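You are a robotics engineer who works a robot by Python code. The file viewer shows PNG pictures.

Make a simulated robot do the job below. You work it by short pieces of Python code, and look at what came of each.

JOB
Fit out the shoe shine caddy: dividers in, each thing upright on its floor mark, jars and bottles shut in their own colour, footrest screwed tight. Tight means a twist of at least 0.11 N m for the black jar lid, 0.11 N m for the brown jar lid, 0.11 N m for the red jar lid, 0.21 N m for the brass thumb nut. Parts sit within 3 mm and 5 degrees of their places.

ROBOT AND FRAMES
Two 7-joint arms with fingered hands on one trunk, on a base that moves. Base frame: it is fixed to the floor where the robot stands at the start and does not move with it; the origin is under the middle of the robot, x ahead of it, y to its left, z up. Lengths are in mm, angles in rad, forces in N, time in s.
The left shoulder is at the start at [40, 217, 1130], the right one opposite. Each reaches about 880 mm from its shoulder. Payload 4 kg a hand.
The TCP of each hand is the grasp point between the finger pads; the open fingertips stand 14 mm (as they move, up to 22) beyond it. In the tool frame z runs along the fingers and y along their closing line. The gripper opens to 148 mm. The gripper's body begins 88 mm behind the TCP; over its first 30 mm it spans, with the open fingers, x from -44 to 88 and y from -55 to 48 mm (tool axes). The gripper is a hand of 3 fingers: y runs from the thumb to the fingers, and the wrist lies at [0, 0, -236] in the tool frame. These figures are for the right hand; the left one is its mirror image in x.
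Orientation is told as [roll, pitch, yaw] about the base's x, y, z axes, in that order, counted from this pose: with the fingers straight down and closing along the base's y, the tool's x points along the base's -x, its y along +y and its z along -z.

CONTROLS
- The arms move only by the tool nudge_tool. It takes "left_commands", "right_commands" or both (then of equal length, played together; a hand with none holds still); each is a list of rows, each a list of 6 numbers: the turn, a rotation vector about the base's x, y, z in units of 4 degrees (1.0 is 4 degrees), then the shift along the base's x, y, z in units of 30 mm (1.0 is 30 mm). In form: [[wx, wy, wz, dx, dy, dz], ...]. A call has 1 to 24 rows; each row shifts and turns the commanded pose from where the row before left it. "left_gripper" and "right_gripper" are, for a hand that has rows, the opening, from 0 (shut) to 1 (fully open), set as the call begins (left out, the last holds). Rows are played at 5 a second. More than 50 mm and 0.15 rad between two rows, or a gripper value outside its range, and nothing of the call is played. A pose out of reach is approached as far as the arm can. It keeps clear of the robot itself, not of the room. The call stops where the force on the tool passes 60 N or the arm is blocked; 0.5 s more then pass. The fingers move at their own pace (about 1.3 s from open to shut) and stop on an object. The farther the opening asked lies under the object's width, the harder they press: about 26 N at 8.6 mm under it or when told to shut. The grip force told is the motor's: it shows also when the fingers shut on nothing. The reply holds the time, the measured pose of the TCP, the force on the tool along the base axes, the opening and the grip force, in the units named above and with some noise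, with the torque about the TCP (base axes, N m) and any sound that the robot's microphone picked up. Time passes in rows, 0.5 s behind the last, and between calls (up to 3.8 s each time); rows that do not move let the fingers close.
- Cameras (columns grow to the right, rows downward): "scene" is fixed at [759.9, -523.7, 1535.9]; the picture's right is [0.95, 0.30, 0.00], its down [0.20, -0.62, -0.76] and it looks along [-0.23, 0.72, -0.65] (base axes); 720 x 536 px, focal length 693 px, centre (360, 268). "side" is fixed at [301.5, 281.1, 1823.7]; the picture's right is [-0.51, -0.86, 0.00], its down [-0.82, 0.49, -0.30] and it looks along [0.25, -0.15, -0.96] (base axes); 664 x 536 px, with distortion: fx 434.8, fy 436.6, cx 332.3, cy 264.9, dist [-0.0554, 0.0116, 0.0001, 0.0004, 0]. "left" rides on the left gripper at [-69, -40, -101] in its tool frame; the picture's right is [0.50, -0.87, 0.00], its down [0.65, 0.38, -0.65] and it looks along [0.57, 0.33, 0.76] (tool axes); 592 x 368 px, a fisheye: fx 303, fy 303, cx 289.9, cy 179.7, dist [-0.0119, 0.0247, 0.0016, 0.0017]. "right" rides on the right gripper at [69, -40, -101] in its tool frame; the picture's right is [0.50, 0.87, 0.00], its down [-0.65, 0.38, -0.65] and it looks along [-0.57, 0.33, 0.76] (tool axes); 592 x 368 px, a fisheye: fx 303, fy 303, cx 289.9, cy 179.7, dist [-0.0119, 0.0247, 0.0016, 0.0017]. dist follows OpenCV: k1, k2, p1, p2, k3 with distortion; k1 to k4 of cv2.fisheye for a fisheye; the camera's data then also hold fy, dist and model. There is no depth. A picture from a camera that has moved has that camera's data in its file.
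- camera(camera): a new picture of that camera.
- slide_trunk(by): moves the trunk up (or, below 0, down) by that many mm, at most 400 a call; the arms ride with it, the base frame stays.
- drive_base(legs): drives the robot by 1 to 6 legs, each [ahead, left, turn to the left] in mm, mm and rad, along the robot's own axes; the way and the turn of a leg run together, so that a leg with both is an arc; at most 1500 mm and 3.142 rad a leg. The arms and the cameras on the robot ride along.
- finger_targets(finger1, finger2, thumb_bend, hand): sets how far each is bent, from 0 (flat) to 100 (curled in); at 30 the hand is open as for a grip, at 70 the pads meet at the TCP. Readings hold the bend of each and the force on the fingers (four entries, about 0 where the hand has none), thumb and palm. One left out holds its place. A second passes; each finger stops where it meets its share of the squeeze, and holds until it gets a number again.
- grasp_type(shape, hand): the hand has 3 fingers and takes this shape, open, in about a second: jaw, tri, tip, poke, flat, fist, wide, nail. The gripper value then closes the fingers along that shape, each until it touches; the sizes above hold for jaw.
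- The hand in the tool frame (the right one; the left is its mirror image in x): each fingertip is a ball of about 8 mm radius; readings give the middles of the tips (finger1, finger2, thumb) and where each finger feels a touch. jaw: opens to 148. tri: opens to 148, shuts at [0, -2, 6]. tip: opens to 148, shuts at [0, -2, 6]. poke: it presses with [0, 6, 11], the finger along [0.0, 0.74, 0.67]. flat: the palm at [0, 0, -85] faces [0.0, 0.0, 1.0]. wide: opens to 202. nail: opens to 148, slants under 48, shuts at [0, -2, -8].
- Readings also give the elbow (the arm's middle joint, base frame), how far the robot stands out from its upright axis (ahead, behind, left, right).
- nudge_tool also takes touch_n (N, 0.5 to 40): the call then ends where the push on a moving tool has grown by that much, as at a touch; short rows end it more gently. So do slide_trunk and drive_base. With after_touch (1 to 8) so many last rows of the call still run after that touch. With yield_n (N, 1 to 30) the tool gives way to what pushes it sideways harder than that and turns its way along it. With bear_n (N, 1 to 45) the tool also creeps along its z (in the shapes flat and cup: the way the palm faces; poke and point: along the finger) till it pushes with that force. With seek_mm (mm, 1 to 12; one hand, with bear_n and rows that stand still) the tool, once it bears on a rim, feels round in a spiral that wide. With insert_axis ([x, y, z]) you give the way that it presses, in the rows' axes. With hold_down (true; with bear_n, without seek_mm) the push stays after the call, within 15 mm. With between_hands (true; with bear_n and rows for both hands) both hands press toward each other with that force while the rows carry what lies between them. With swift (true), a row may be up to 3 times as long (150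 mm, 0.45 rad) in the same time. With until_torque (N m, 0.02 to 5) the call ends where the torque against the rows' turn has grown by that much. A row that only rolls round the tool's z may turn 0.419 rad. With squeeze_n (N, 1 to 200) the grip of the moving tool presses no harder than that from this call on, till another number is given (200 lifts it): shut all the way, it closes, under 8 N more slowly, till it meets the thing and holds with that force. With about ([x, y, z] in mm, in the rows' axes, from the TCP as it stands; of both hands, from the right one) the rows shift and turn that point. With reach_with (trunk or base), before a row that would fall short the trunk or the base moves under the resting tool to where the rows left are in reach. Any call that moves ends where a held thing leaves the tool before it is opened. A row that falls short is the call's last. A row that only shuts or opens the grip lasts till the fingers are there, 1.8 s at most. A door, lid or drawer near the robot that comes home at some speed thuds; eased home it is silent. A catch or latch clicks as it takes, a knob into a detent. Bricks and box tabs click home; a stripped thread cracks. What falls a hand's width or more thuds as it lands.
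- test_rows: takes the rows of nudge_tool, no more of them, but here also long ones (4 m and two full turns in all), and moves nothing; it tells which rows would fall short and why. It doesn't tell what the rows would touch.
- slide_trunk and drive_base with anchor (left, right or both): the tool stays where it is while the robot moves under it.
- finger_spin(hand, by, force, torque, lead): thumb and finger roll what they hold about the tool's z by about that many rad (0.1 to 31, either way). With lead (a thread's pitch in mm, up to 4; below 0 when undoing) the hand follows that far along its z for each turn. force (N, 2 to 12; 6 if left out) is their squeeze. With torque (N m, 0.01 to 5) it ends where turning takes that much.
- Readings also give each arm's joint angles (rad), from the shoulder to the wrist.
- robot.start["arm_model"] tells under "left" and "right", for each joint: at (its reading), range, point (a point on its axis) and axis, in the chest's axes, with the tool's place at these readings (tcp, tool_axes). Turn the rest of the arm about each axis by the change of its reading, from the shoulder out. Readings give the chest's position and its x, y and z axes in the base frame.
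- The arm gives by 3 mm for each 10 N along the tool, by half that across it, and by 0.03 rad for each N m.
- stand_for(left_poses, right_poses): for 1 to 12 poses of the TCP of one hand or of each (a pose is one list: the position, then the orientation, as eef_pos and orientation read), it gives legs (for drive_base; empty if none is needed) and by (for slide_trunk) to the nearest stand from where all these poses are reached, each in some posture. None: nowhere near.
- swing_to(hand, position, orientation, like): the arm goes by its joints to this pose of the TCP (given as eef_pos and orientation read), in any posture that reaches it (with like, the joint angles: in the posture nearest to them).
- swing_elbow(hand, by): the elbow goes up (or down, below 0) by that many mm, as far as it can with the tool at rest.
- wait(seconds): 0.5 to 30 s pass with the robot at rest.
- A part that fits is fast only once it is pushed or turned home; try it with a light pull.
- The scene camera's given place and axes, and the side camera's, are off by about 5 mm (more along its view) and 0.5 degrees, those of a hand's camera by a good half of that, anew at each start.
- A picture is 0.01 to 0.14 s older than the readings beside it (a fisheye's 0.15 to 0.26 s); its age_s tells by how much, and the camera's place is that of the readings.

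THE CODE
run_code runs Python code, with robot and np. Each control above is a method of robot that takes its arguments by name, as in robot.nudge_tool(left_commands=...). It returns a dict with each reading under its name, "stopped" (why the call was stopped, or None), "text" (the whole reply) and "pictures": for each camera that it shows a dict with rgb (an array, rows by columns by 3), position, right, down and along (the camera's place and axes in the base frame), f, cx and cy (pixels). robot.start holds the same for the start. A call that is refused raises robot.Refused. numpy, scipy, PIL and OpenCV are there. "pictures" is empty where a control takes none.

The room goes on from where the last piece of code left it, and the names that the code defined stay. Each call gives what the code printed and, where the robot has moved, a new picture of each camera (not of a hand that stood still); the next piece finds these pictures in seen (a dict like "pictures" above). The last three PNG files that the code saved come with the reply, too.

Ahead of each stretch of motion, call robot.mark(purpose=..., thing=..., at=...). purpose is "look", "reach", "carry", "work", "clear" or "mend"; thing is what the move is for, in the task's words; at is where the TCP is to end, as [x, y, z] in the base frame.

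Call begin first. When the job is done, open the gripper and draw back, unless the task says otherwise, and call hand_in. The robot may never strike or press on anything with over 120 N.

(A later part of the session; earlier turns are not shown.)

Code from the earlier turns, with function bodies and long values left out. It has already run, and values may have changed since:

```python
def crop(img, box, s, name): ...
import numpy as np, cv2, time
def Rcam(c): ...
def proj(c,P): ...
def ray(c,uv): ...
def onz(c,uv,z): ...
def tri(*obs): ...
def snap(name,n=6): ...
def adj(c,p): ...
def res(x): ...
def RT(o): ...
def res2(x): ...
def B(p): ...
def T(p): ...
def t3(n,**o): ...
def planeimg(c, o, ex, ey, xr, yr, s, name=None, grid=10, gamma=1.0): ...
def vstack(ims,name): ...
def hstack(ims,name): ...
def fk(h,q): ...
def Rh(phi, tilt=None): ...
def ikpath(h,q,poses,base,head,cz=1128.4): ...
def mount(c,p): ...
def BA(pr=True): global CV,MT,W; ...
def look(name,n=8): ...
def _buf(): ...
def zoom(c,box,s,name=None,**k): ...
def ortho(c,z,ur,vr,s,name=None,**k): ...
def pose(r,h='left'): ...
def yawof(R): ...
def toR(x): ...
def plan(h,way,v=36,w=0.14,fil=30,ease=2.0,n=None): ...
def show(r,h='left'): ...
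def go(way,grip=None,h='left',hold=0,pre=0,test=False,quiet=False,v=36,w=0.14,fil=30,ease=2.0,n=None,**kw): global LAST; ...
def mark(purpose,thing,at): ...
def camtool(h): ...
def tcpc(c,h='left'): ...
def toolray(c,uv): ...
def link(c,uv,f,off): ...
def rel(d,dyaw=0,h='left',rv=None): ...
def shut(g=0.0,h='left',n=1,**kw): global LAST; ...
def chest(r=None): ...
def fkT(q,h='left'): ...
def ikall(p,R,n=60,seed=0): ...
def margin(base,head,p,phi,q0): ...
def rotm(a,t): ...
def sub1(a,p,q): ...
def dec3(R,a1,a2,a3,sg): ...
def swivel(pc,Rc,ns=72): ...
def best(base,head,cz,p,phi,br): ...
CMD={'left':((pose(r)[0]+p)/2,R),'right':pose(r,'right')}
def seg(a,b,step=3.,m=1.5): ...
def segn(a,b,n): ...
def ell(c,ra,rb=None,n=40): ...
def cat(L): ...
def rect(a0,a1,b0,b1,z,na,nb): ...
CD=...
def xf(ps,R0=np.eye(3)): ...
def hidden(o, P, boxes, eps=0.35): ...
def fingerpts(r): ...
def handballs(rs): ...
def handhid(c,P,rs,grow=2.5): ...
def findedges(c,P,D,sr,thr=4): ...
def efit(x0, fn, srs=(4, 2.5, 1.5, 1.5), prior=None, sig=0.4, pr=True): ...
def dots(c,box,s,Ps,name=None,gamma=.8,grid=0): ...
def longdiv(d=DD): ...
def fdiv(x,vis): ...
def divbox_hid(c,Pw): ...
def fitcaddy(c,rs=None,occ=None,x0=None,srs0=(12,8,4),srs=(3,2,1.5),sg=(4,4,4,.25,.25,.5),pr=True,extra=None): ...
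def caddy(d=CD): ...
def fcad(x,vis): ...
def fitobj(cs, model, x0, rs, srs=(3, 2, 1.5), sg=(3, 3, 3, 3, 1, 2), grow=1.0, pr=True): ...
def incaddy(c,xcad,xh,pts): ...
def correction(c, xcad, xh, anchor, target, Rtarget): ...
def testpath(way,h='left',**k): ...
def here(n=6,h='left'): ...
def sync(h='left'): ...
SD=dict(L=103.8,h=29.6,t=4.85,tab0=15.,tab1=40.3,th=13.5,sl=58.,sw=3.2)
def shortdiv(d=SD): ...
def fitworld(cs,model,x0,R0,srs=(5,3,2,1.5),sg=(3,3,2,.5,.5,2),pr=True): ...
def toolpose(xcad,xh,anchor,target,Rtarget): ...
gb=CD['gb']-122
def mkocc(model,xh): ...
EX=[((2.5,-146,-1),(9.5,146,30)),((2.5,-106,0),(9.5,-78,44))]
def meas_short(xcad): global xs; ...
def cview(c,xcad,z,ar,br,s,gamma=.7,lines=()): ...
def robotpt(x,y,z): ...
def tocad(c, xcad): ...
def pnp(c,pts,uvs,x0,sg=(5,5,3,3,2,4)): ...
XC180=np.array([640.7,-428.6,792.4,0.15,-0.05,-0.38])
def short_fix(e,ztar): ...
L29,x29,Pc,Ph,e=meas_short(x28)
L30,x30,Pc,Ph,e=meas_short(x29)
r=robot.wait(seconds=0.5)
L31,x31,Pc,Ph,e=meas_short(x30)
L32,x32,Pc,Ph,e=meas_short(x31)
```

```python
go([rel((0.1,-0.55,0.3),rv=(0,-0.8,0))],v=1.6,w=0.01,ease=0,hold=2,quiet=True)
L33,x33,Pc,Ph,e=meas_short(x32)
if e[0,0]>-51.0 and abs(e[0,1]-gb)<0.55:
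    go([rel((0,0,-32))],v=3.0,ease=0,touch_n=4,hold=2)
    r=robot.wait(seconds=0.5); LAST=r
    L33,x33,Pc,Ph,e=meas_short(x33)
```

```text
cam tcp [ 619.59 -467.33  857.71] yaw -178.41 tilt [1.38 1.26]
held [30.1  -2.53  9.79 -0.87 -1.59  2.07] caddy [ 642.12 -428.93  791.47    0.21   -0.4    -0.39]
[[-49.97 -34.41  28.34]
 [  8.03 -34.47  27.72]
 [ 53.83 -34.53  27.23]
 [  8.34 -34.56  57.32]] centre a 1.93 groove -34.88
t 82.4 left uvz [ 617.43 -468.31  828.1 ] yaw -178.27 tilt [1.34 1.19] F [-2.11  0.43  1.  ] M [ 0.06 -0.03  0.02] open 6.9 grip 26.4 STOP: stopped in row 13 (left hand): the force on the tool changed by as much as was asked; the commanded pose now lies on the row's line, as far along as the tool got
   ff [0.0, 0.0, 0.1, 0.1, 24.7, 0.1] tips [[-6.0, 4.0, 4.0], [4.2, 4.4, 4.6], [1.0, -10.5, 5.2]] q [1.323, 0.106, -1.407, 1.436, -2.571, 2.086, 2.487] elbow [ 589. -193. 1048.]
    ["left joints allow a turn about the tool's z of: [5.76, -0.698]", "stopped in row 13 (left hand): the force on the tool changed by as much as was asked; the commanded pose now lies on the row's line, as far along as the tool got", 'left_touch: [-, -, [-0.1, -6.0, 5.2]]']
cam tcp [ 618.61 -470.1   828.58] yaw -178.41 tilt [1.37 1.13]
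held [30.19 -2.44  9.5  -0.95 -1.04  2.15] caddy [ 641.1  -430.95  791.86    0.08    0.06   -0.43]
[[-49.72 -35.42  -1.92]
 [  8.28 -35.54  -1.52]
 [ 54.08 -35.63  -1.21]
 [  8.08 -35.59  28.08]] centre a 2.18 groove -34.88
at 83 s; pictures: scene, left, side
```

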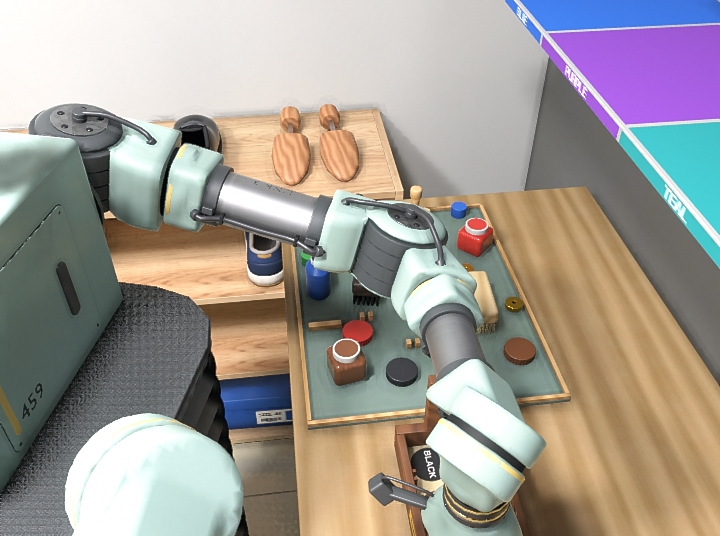

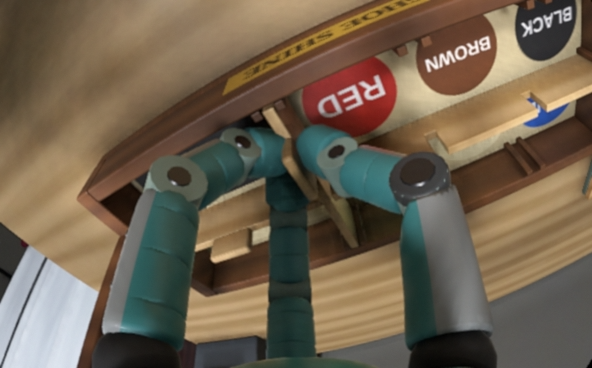

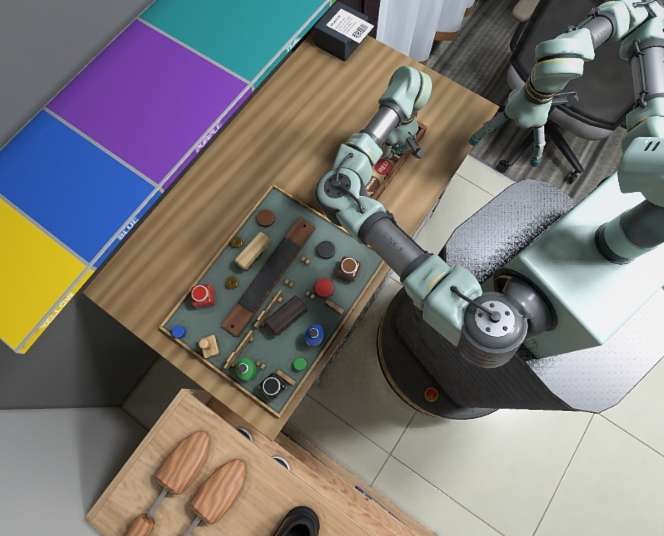

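```python
mark('clear','cross divider',(617,-468,870))
r=shut(0.17,n=1)
if r['left_finger_force']<2 and r['left_gripper_width']>20:
    sync()
    go([rel((0,0,32))],v=14,ease=1,quiet=True)
    Lc=look('left',2)
    mark('reach','cross divider',(632.5,66,860))
    way=[((620,-420,975),165),((630,-150,975),120),((632.5,64,905),90),((632.5,64,858),90)]
    go(way,grip=0.12,hold=3,fil=25)
    L34,p,R=here(8); D3=look('side',4)
    x,Ps=fitworld([(L34,18)],shortdiv(),[636.4,38.5,812.5,0,0,0],Rh(90))
    o,Rd=xf(x,Rh(90)); print('tab top centre in tool',(o+Rd@np.array([-30.3,0,-13.5])-p)@R)
    dots(L34,(100,0,420,260),3.5,Ps,'a.png')
    hstack([ortho(L34,824,(570,660),(-30,120),5,gamma=.6),zoom(D3,(355,120,420,185),7,gamma=.8)],'b.png')
```

```text
t 84.5 left uvz [ 617.65 -468.31  828.3 ] yaw -178.38 tilt [1.34 1.13] F [0.74 0.65 1.5 ] M [-0.01  0.03  0.01] open 25.5 grip 0.1 STOP: None
   ff [2.2, 1.5, 0.0, 0.0, 0.0, 0.0] tips [[-16.5, 9.9, 5.9], [16.0, 10.8, 5.4], [0.3, -20.2, 4.6]] q [1.323, 0.108, -1.405, 1.438, -2.571, 2.086, 2.487] elbow [ 589. -193. 1048.]
    ["left joints allow a turn about the tool's z of: [5.76, -0.698]", 'left_touch: [[-29.0, 14.1, 3.3], [27.7, 13.7, 4.7], -]']
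t 91.7 left uvz [631.39  63.96 857.3 ] yaw 90.22 tilt [-0.11 -0.23] F [-0.25 -0.77 -0.3 ] M [ 0.01  0.03 -0.04] open 17.2 grip 0.0 STOP: None
   ff [0.0, 0.0, 0.0, 0.1, 0.0, 0.1] tips [[-14.7, 7.1, 5.6], [14.6, 7.8, 6.0], [0.4, -17.0, 5.8]] q [1.557, 1.496, -1.679, 1.943, -2.155, 1.751, 0.218] elbow [ 408.  232. 1128.]
    ["left joints allow a turn about the tool's z of: [3.142, -2.793]"]
cam tcp [631.25  64.2  857.82] yaw 90.35 tilt [-0.04 -0.16]
edges [80] median px 0.19
world [637.63  37.53 813.08   0.3    0.2    0.06] sd [0.14 0.27 0.53 0.28 0.22 0.11]
tab top centre in tool [-3.6  -6.44 31.06]
at 92 s; pictures: scene, left, side, a.png, b.png
```

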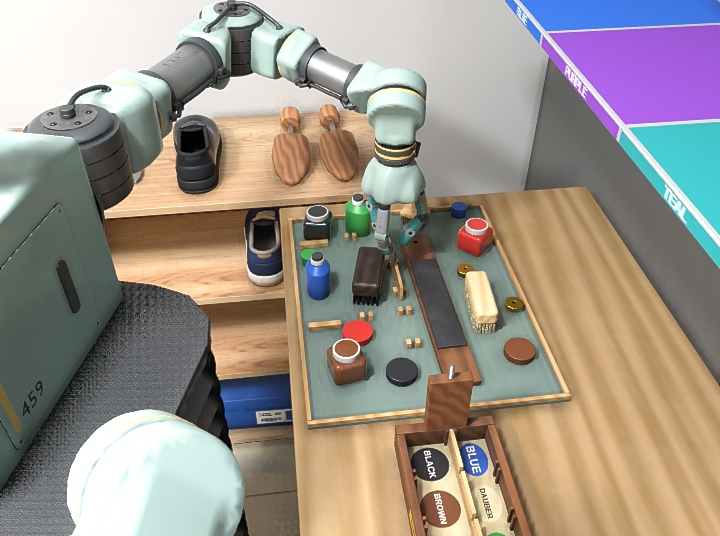

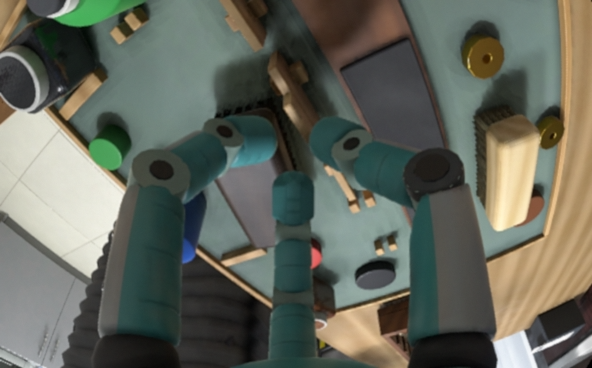

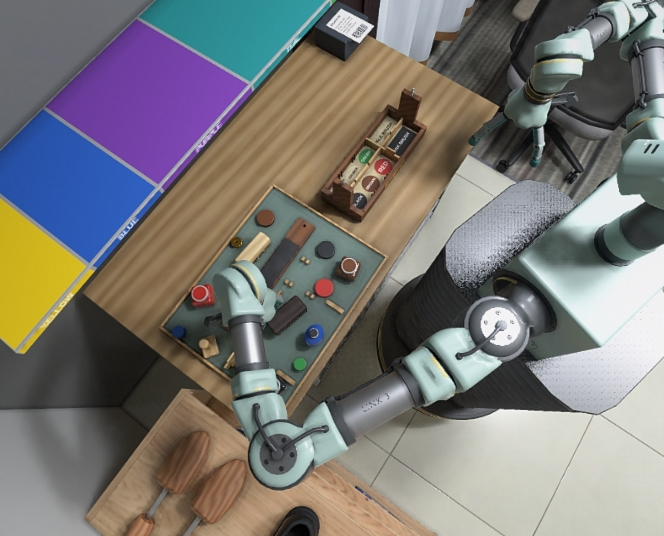

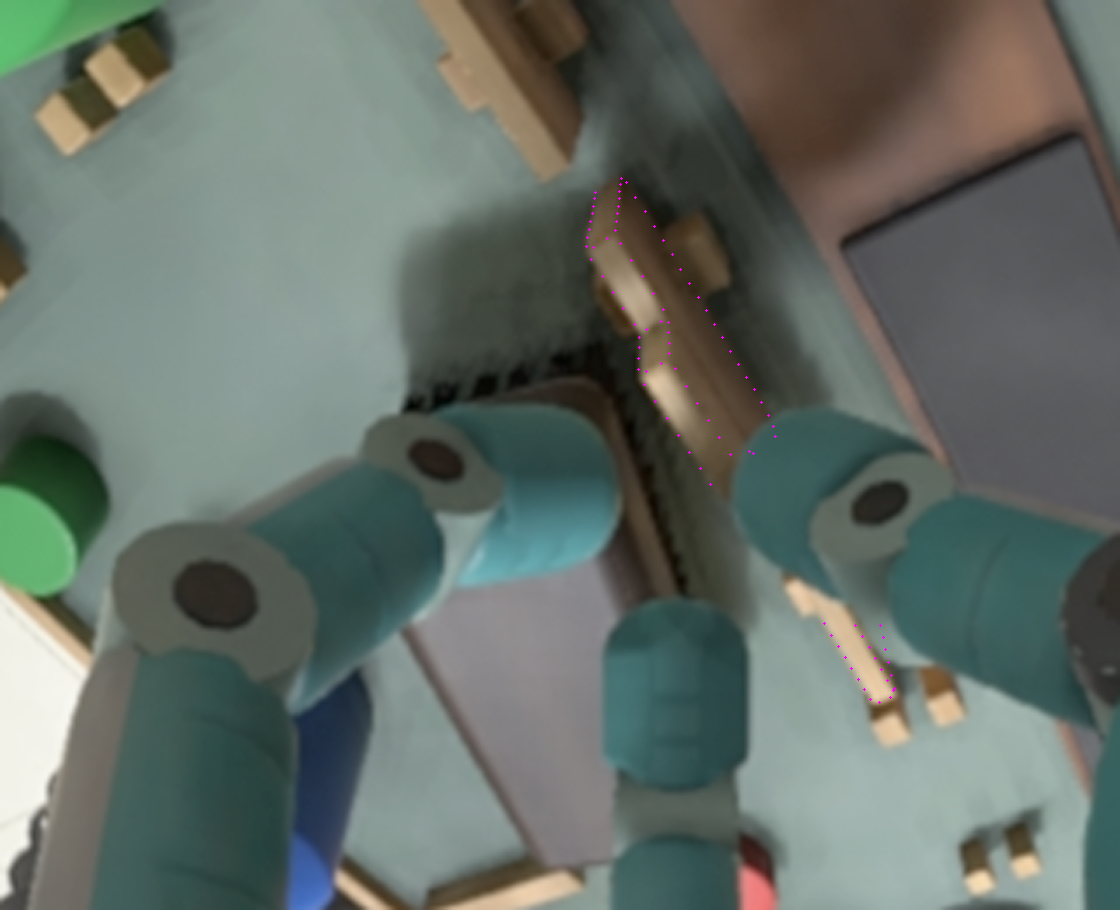

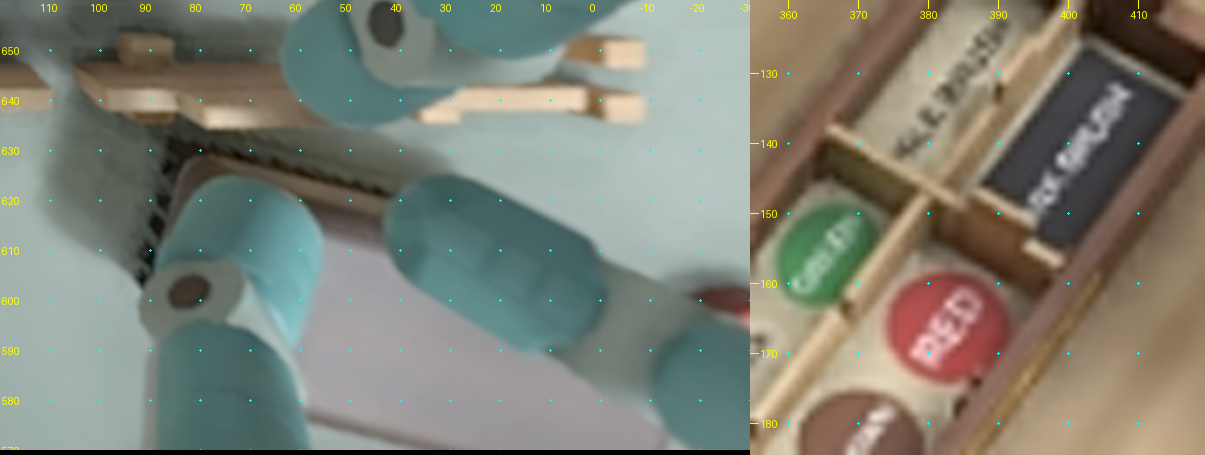

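```python
go([rel((4.0,3.2,-14)),rel((4.0,3.2,-30.8))],grip=0.15,v=6,ease=1,fil=3,touch_n=3,hold=1)
L35,p,R=here(6)
xs2,Ph=fitobj([L35],shortdiv(),[30.0,-2.4,14,0,0,0],19,srs=(6,4,2,1.5),sg=(3,2,2,3,3,3))
dots(L35,(180,40,420,280),3.5,[Ph],'a.png');
```

```text
t 93.5 left uvz [636.81  68.49 829.4 ] yaw 90.22 tilt [-0.11 -0.23] F [0.47 0.77 1.4 ] M [0.01 0.03 0.03] open 21.7 grip 0.1 STOP: None
   ff [0.0, 1.5, 0.1, 0.1, 0.0, 0.0] tips [[-16.5, 8.5, 5.7], [16.5, 9.2, 6.3], [0.6, -19.1, 5.7]] q [1.489, 1.477, -1.702, 1.904, -2.138, 1.637, 0.251] elbow [ 412.  231. 1124.]
    ["left joints allow a turn about the tool's z of: [3.142, -2.793]", 'left_touch: [-, [29.6, 24.1, -2.6], -]']
cam tcp [635.34  67.13 827.92] yaw 90.30 tilt [-0.1  -0.21]
edges [112] median px 0.20
held [28.54 -1.53 17.9   0.4  -0.89  0.43] sd [0.24 0.14 0.39 0.22 0.23 0.1 ]
at 94 s; pictures: scene, left, side, a.png
```

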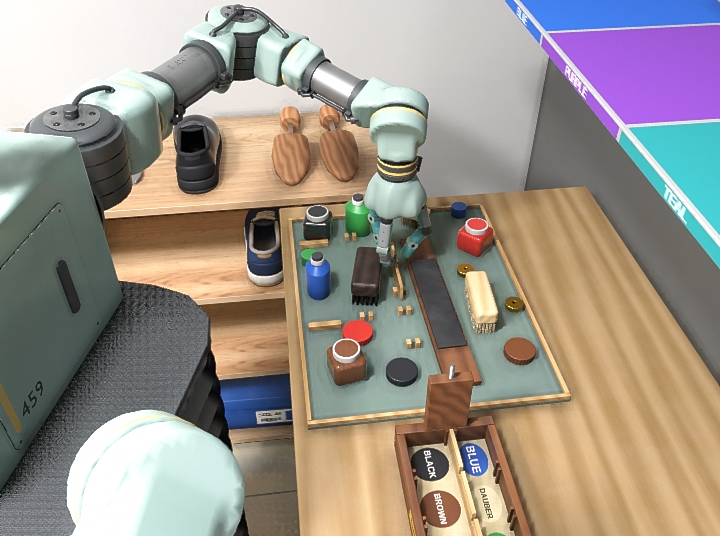

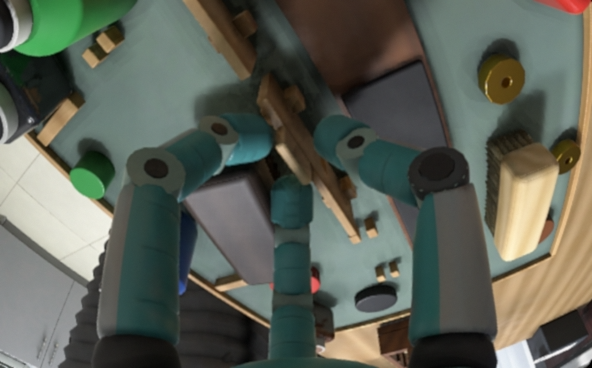

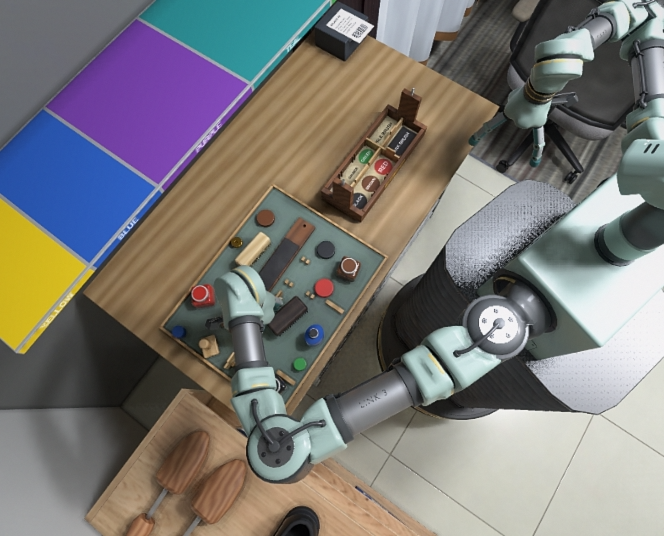

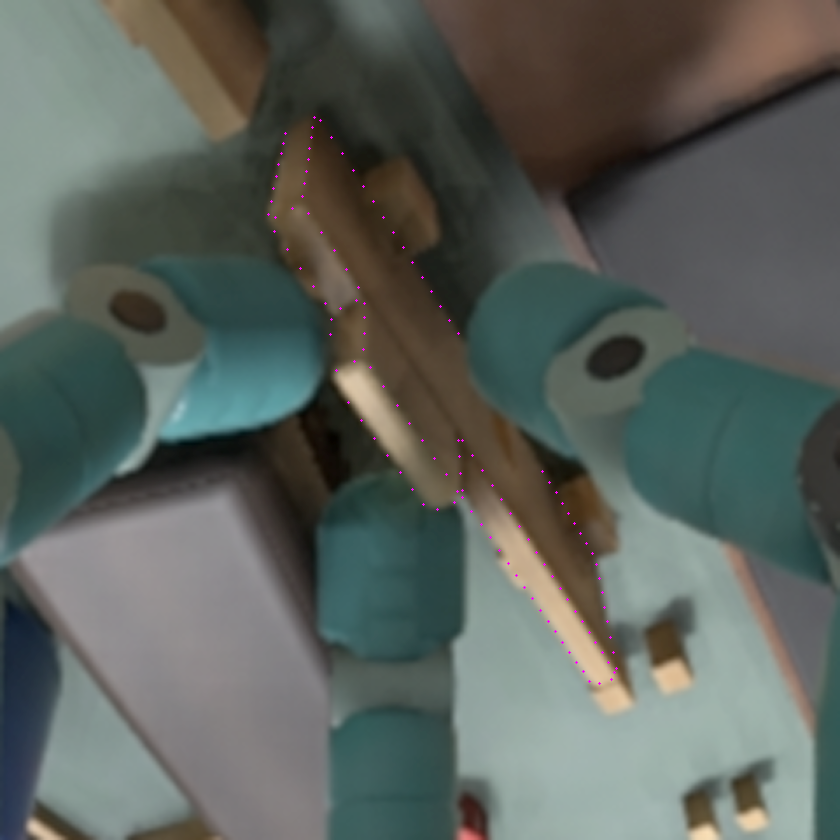

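```python
r=go([rel((-0.3,1.0,-4.2))],v=2,ease=0,touch_n=6,hold=1)
L36,p,R=here(4)
xs2,Ph=fitobj([L36],shortdiv(),[29.5,-1.8,13.8,0,0,0],19,srs=(6,4,2,1.5),sg=(3,2,2,3,3,3))
if xs2[2]<15.3:
    r=shut(0.0,n=2)
    mark('carry','cross divider',(618,-407,866))
    go([rel((0,0,50))],v=14,ease=1,hold=2)
    L37,p,R=here(6)
    xs,Ph=fitobj([L37],shortdiv(),[30,-3.5,13,0,0,0],9,srs=(6,4,2,1.5),sg=(3,2,2,3,3,3))
    dots(L37,(200,40,400,280),3.5,[Ph],'a.png')
```

```text
t 94.5 left uvz [637.06  67.6  823.5 ] yaw 90.34 tilt [-0.23 -0.17] F [ 0.27 -0.13 -0.5 ] M [-0.    0.02  0.  ] open 21.7 grip 0.1 STOP: None
   ff [0.0, 0.4, 0.1, 0.0, 0.0, 0.1] tips [[-16.5, 8.5, 5.7], [16.5, 9.2, 6.3], [0.6, -19.1, 5.7]] q [1.478, 1.475, -1.705, 1.899, -2.136, 1.621, 0.258] elbow [ 413.  228. 1123.]
    ["left joints allow a turn about the tool's z of: [3.142, -2.618]"]
cam tcp [635.55  66.77 823.58] yaw 90.33 tilt [-0.19 -0.12]
edges [115] median px 0.21
held [29.22 -0.82 12.76  0.72 -0.91  0.41] sd [0.22 0.14 0.38 0.24 0.31 0.13]
t 95.9 left uvz [635.53  67.87 823.1 ] yaw 90.39 tilt [-0.23 -0.12] F [-0.05  0.36 -0.2 ] M [-0.01  0.03  0.  ] open 3.1 grip 26.4 STOP: None
   ff [0.1, 0.0, 0.0, 0.0, 23.6, 0.0] tips [[-5.6, 4.6, 4.7], [5.0, 5.6, 4.7], [0.2, -9.9, 6.4]] q [1.477, 1.475, -1.707, 1.901, -2.136, 1.62, 0.26] elbow [ 413.  228. 1123.]
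    ["left joints allow a turn about the tool's z of: [3.142, -2.618]", 'left_touch: [-, -, [0.6, -5.1, 5.8]]']
t 97.4 left uvz [635.96  66.9  873.5 ] yaw 90.39 tilt [-0.17 -0.12] F [-1.07 -0.16  0.4 ] M [0.01 0.   0.03] open 3.4 grip 25.7 STOP: None
   ff [0.1, 0.1, 0.0, 0.0, 24.9, 0.0] tips [[-5.6, 4.6, 4.7], [5.0, 5.6, 4.7], [0.2, -9.9, 6.4]] q [1.564, 1.494, -1.632, 1.925, -2.164, 1.817, 0.169] elbow [ 408.  229. 1132.]
    ["left joints allow a turn about the tool's z of: [3.142, -2.793]", 'left_touch: [-, -, [-0.5, -6.6, 5.5]]']
cam tcp [635.12  67.51 873.13] yaw 90.28 tilt [-0.1  -0.05]
edges [110] median px 0.21
held [28.52 -3.58  9.93 -2.44  0.38  0.24] sd [0.22 0.14 0.37 0.14 0.25 0.08]
at 97 s; pictures: scene, left, side, a.png
```

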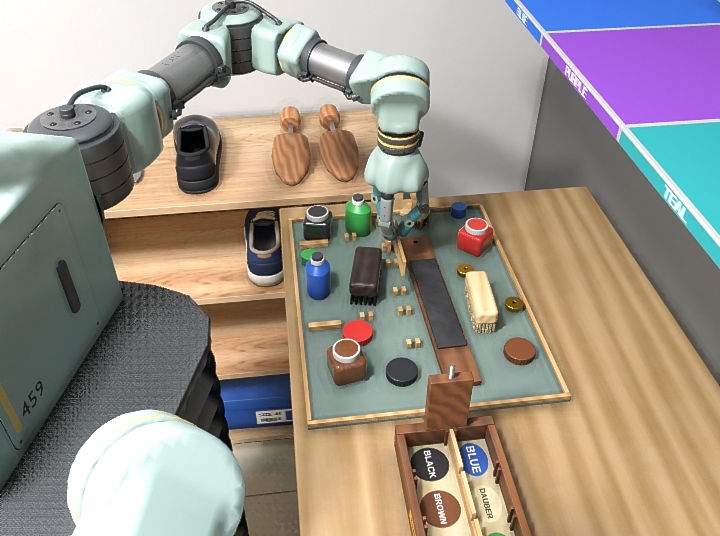

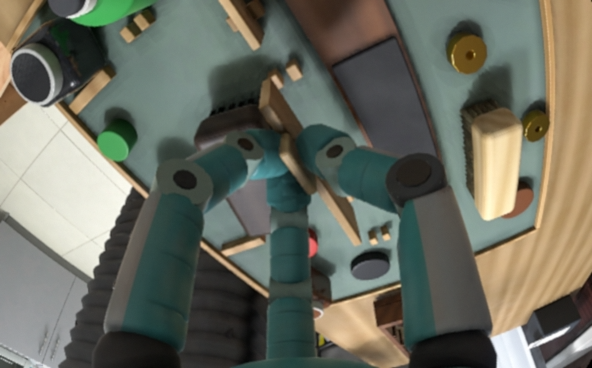

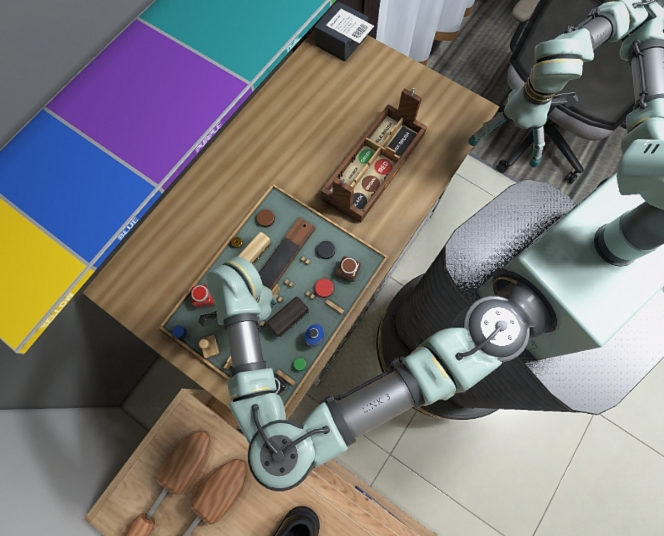

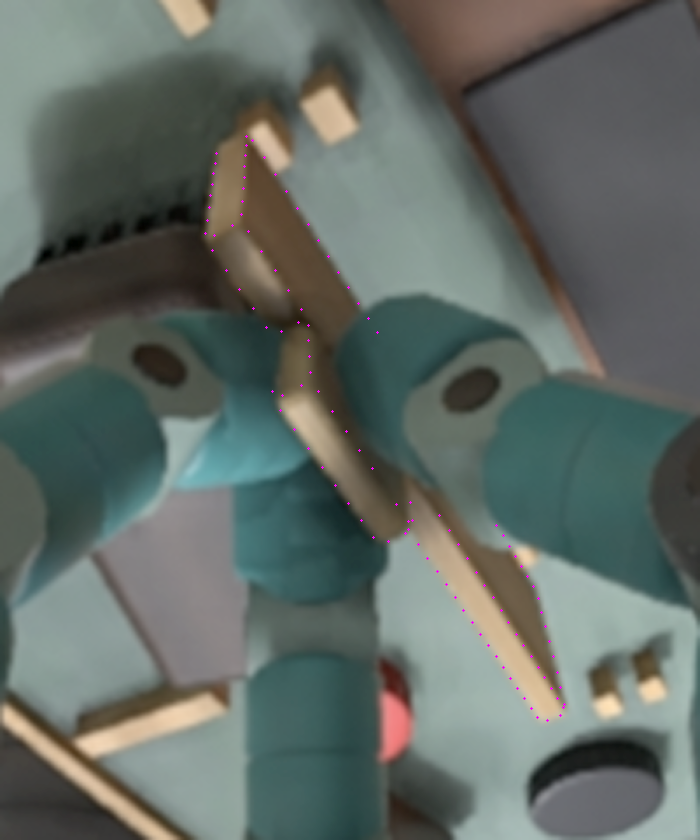

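```python
gb=CD['gb']-61
EX+=[((-53,-38,-1),(53,-32,30)),((-38,-38,0),(-11,-32,44))]
def short_fix(e,ztar):
    da=1.45-(e[0,0]+e[2,0])/2; yaw=np.degrees(np.arctan2(e[2,1]-e[0,1],e[2,0]-e[0,0])); pit=np.degrees(np.arctan2(e[2,2]-e[0,2],e[2,0]-e[0,0]))
    bg=e[0,1]+(e[2,1]-e[0,1])*28/103.8; rv=np.array([0,pit+0.2 if abs(pit+.2)>.4 else 0,-yaw if abs(yaw)>.15 else 0])
    d=np.array([da+42*np.radians(rv[1]),gb-bg,ztar-(e[0,2]*.73+e[2,2]*.27)]); print('fix',d,rv); return d,rv
def short_ok(e): return -50.95<e[0,0] and e[2,0]<53.95 and max(abs(e[0,1]-gb),abs(e[2,1]-gb))<0.45
pn,Rn=toolpose(XC180,xs,(0,0,SD['h']),(7.55,gb,34),Rh(180)); print(pn,yawof(Rn))
way=[((632,-60,990),110),((620,-370,990),168),(pn+[0,0,50],Rn),(pn,Rn)]
go(way,fil=25,hold=3)
L38,x38,Pc,Ph,e=meas_short(XC180); print(short_ok(e))
dots(L38,(100,0,500,280),3,[Pc,Ph],'a.png');
```

```text
[ 619.89 -406.66  865.99] 179.86639448693268
t 102.8 left uvz [ 619.62 -406.11  867.7 ] yaw 179.90 tilt [-0.51  2.58] F [-0.3  -0.41 -0.2 ] M [0.01 0.02 0.02] open 3.2 grip 26.1 STOP: None
   ff [0.0, 0.0, 0.0, 0.1, 24.7, 0.0] tips [[-5.6, 4.6, 4.7], [5.0, 5.6, 4.7], [0.2, -9.9, 6.4]] q [1.395, 0.265, -1.4, 1.62, -2.487, 2.171, 2.443] elbow [ 605. -139. 1075.]
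    ["left joints allow a turn about the tool's z of: [5.76, -0.698]", 'left_touch: [-, -, [0.2, -5.9, 5.6]]']
cam tcp [ 620.1  -407.25  866.04] yaw -180.00 tilt [-0.41  2.69]
held [28.87 -3.73 10.37 -1.97  0.31 -0.11] caddy [ 641.15 -429.07  791.48    0.24   -0.     -0.33]
[[-50.45  26.16  34.56]
 [  7.55  26.6   34.47]
 [ 53.34  26.95  34.39]
 [  7.6   26.36  64.07]] centre a 1.45 groove 26.12
False
at 103 s; pictures: scene, left, side, a.png
```

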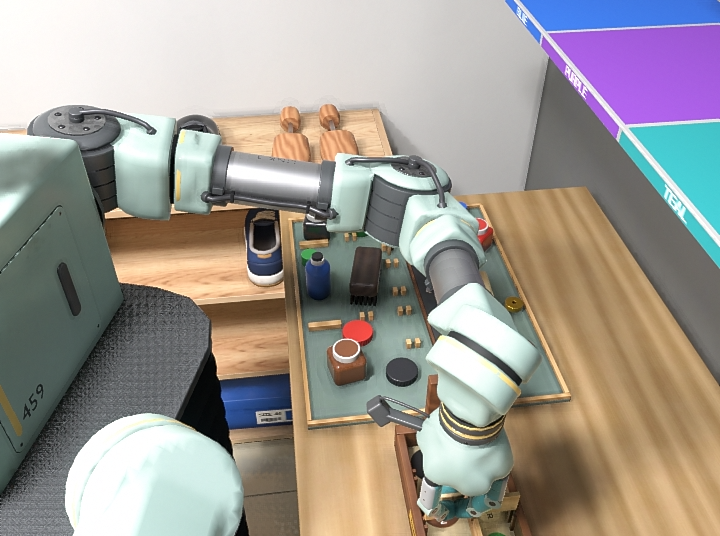

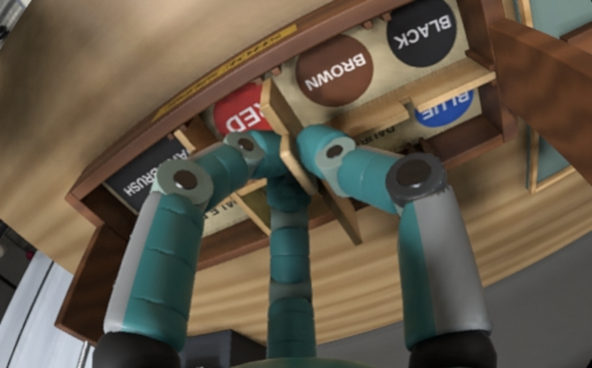

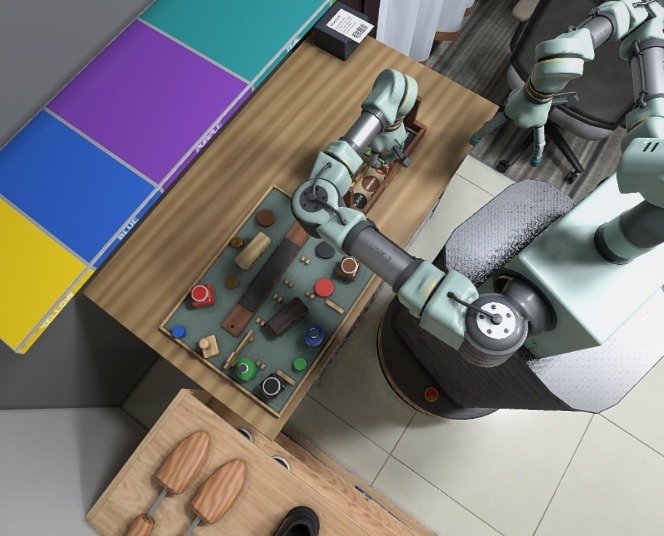

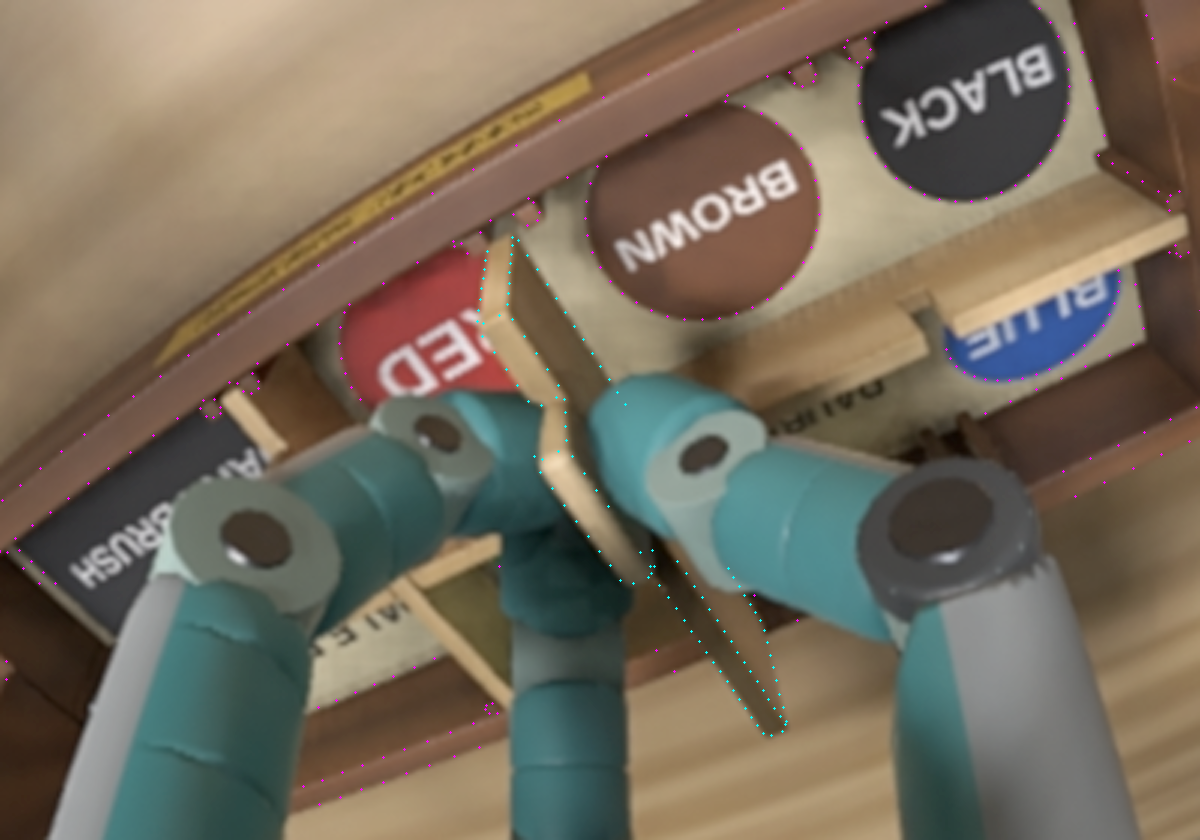

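```python
mark('work','cross divider',(620,-407,831))
def short_insert(e,x,z1=29.6):
    global LAST
    d,rv=short_fix(e,z1)
    go([rel(d,rv=rv)],v=2.5,ease=0,hold=2,quiet=True)
    c,x,Pc,Ph,e=meas_short(x)
    if short_ok(e):
        go([rel((0,0,-34))],v=3.0,ease=0,touch_n=4,hold=2)
        LAST=robot.wait(seconds=0.5)
        c,x,Pc,Ph,e=meas_short(x)
    return c,x,e
L39,x39,e=short_insert(e,x38)
```

```text
fix [ 0.   -0.26 -4.92] [ 0.    0.   -0.44]
cam tcp [ 620.28 -405.78  861.58] yaw 179.51 tilt [-0.53  2.68]
held [28.78 -3.72 10.43 -1.97  0.28 -0.08] caddy [ 640.16 -428.44  791.82    0.15    0.03   -0.35]
[[-49.47  27.18  29.81]
 [  8.53  27.11  29.57]
 [ 54.33  27.06  29.38]
 [  8.65  26.82  59.17]] centre a 2.43 groove 26.12
at 104 s; pictures: scene, left, side
```

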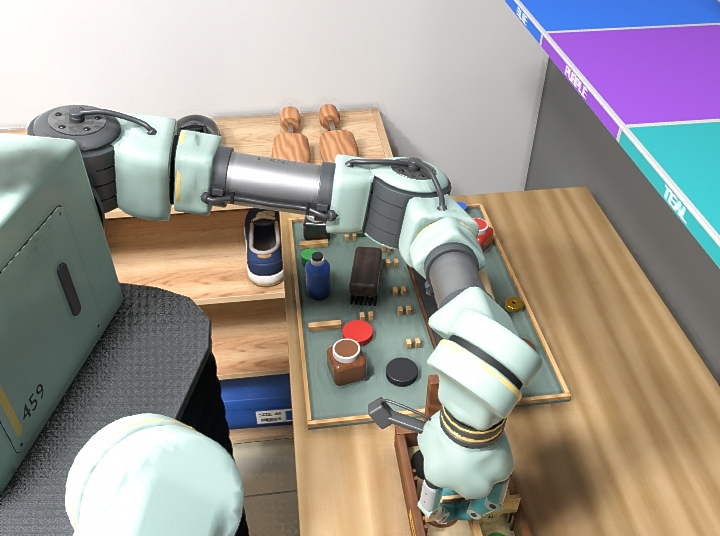

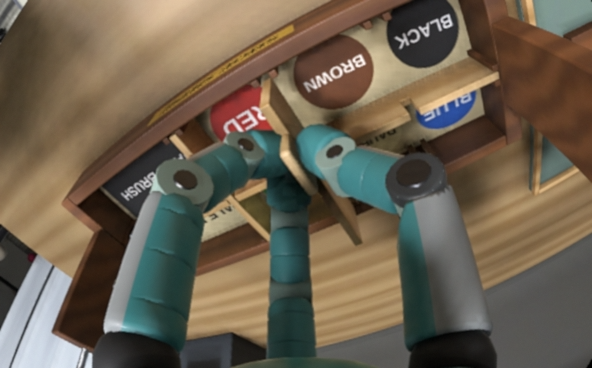

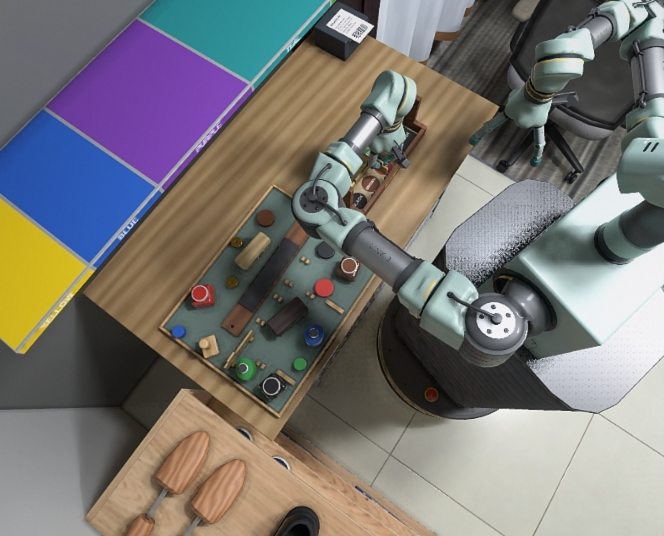

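```python
L40,x40,e=short_insert(e,x39,28.9)
```

```text
fix [-0.98 -1.03 -0.79] [0 0 0]
cam tcp [ 618.56 -408.21  860.05] yaw 179.44 tilt [-0.56  2.67]
held [28.94 -3.66 10.59 -1.93  0.33 -0.12] caddy [ 639.68 -429.96  791.65    0.13    0.08   -0.37]
[[-50.59  26.18  28.22]
 [  7.41  26.1   28.05]
 [ 53.21  26.04  27.92]
 [  7.5   25.8   57.65]] centre a 1.31 groove 26.12
t 107.5 left uvz [ 618.87 -408.19  831.3 ] yaw 179.61 tilt [-0.5  2.7] F [-0.5   0.12  1.5 ] M [ 0.01 -0.   -0.03] open 3.1 grip 25.4 STOP: stopped in row 13 (left hand): the force on the tool changed by as much as was asked; the commanded pose now lies on the row's line, as far along as the tool got
   ff [0.1, 0.0, 0.0, 0.1, 25.8, 0.0] tips [[-5.6, 4.6, 4.7], [4.7, 3.5, 5.0], [0.2, -9.9, 6.4]] q [1.332, 0.26, -1.419, 1.599, -2.519, 2.114, 2.45] elbow [ 597. -139. 1052.]
    ["left joints allow a turn about the tool's z of: [5.76, -0.698]", "stopped in row 13 (left hand): the force on the tool changed by as much as was asked; the commanded pose now lies on the row's line, as far along as the tool got", 'left_touch: [-, -, [-0.2, -6.7, 4.6]]']
cam tcp [ 618.93 -407.77  830.77] yaw 179.45 tilt [-0.49  2.61]
held [29.09 -3.72 10.2  -1.99  0.91 -0.34] caddy [ 640.44 -428.95  792.19    0.05   -0.03   -0.38]
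[[-50.43  25.3   -1.7 ]
 [  7.57  25.45  -1.33]
 [ 53.36  25.57  -1.04]
 [  7.38  25.16  28.27]] centre a 1.47 groove 26.12
at 108 s; pictures: scene, left, side
```

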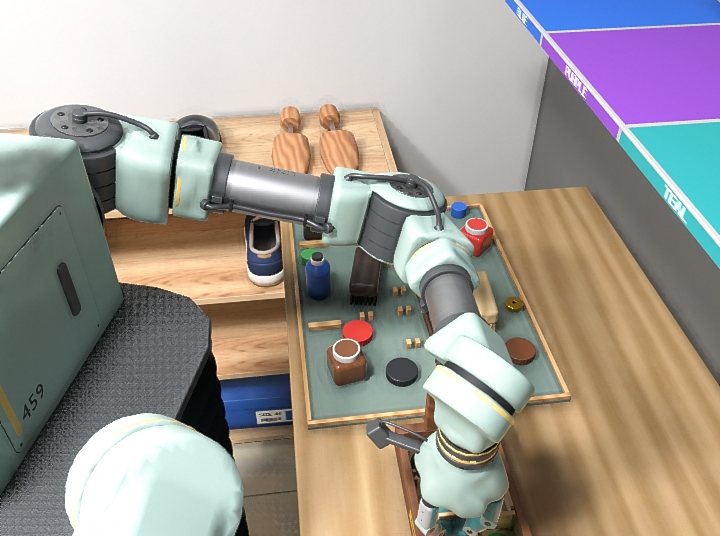

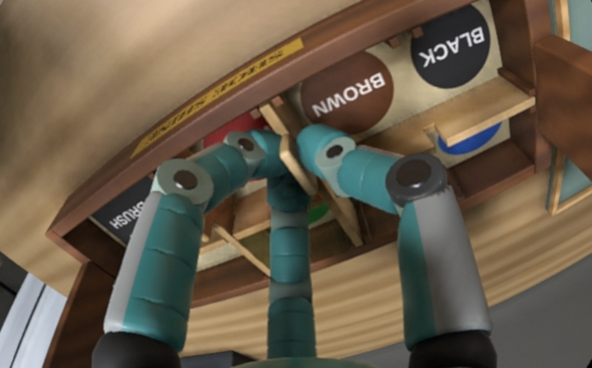

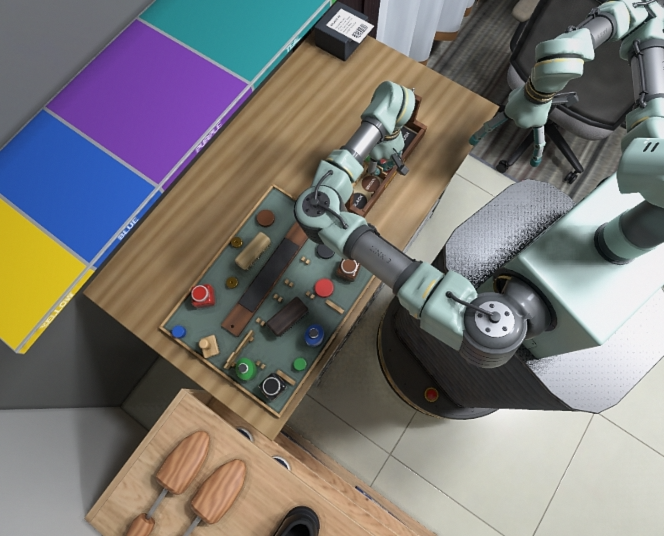

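```python
def release(g,thing,up=30,v=14):
    mark('clear',thing,CMD['left'][0]+[0,0,up])
    r=shut(g,n=1)
    assert r['left_finger_force']<3 and r['left_gripper_width']>g*148-4
    sync(); go([rel((0,0,up))],v=v,ease=1,quiet=True)
release(0.155,'cross divider')
EX+=[((-53,23,-1),(53,29,30)),((-38,23,0),(-11,29,44))]
mark('reach','cross divider',(633.5,178,875))
way=[((620,-385,975),168),((630,-100,975),120),((633.5,178,930),90),((633.5,178,875),90)]
go(way,grip=0.125,hold=3,fil=25)
L41,p,R=here(8)
x,Ps=fitworld([(L41,17)],shortdiv(),[637,151,812.8,0,0,0],Rh(90))
o,Rd=xf(x,Rh(90)); print('tab top centre in tool',(o+Rd@np.array([-30.3,0,-13.5])-p)@R)
dots(L41,(100,0,480,240),3.3,Ps,'a.png')
ortho(L41,857,(570,730),(140,230),5,'b.png',gamma=.7)
```

```text
t 109.1 left uvz [ 618.65 -408.2   830.8 ] yaw 179.61 tilt [-0.5  2.7] F [-0.95  0.33 -0.8 ] M [-0.01  0.    0.01] open 23.5 grip 0.2 STOP: None
   ff [0.0, 0.1, 0.0, 0.1, 0.0, 0.0] tips [[-16.2, 10.4, 6.1], [15.3, 9.9, 5.8], [-0.8, -20.5, 5.8]] q [1.33, 0.26, -1.419, 1.599, -2.52, 2.112, 2.45] elbow [ 597. -139. 1052.]
    ["left joints allow a turn about the tool's z of: [5.76, -0.698]"]
t 116.5 left uvz [633.15 178.   874.9 ] yaw 90.05 tilt [-0.06 -0.11] F [ 0.17  0.36 -0.6 ] M [-0.03 -0.01  0.02] open 18.7 grip 0.0 STOP: None
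   ff [0.0, 0.0, 0.1, 0.0, 0.0, 0.0] tips [[-14.4, 7.6, 6.5], [15.1, 9.4, 5.6], [0.3, -17.1, 6.4]] q [1.648, 1.63, -1.696, 1.703, -2.161, 1.84, -0.202] elbow [ 363.  252. 1128.]
    ["left joints allow a turn about the tool's z of: [2.793, -3.142]"]
cam tcp [633.17 176.55 876.52] yaw 90.03 tilt [-0.04 -0.16]
edges [83] median px 0.24
world [636.86 153.65 811.3   -0.04   0.4   -0.13] sd [0.19 0.25 0.84 0.36 0.22 0.17]
tab top centre in tool [-7.56 -3.89 51.72]
at 117 s; pictures: scene, left, side, a.png, b.png
```

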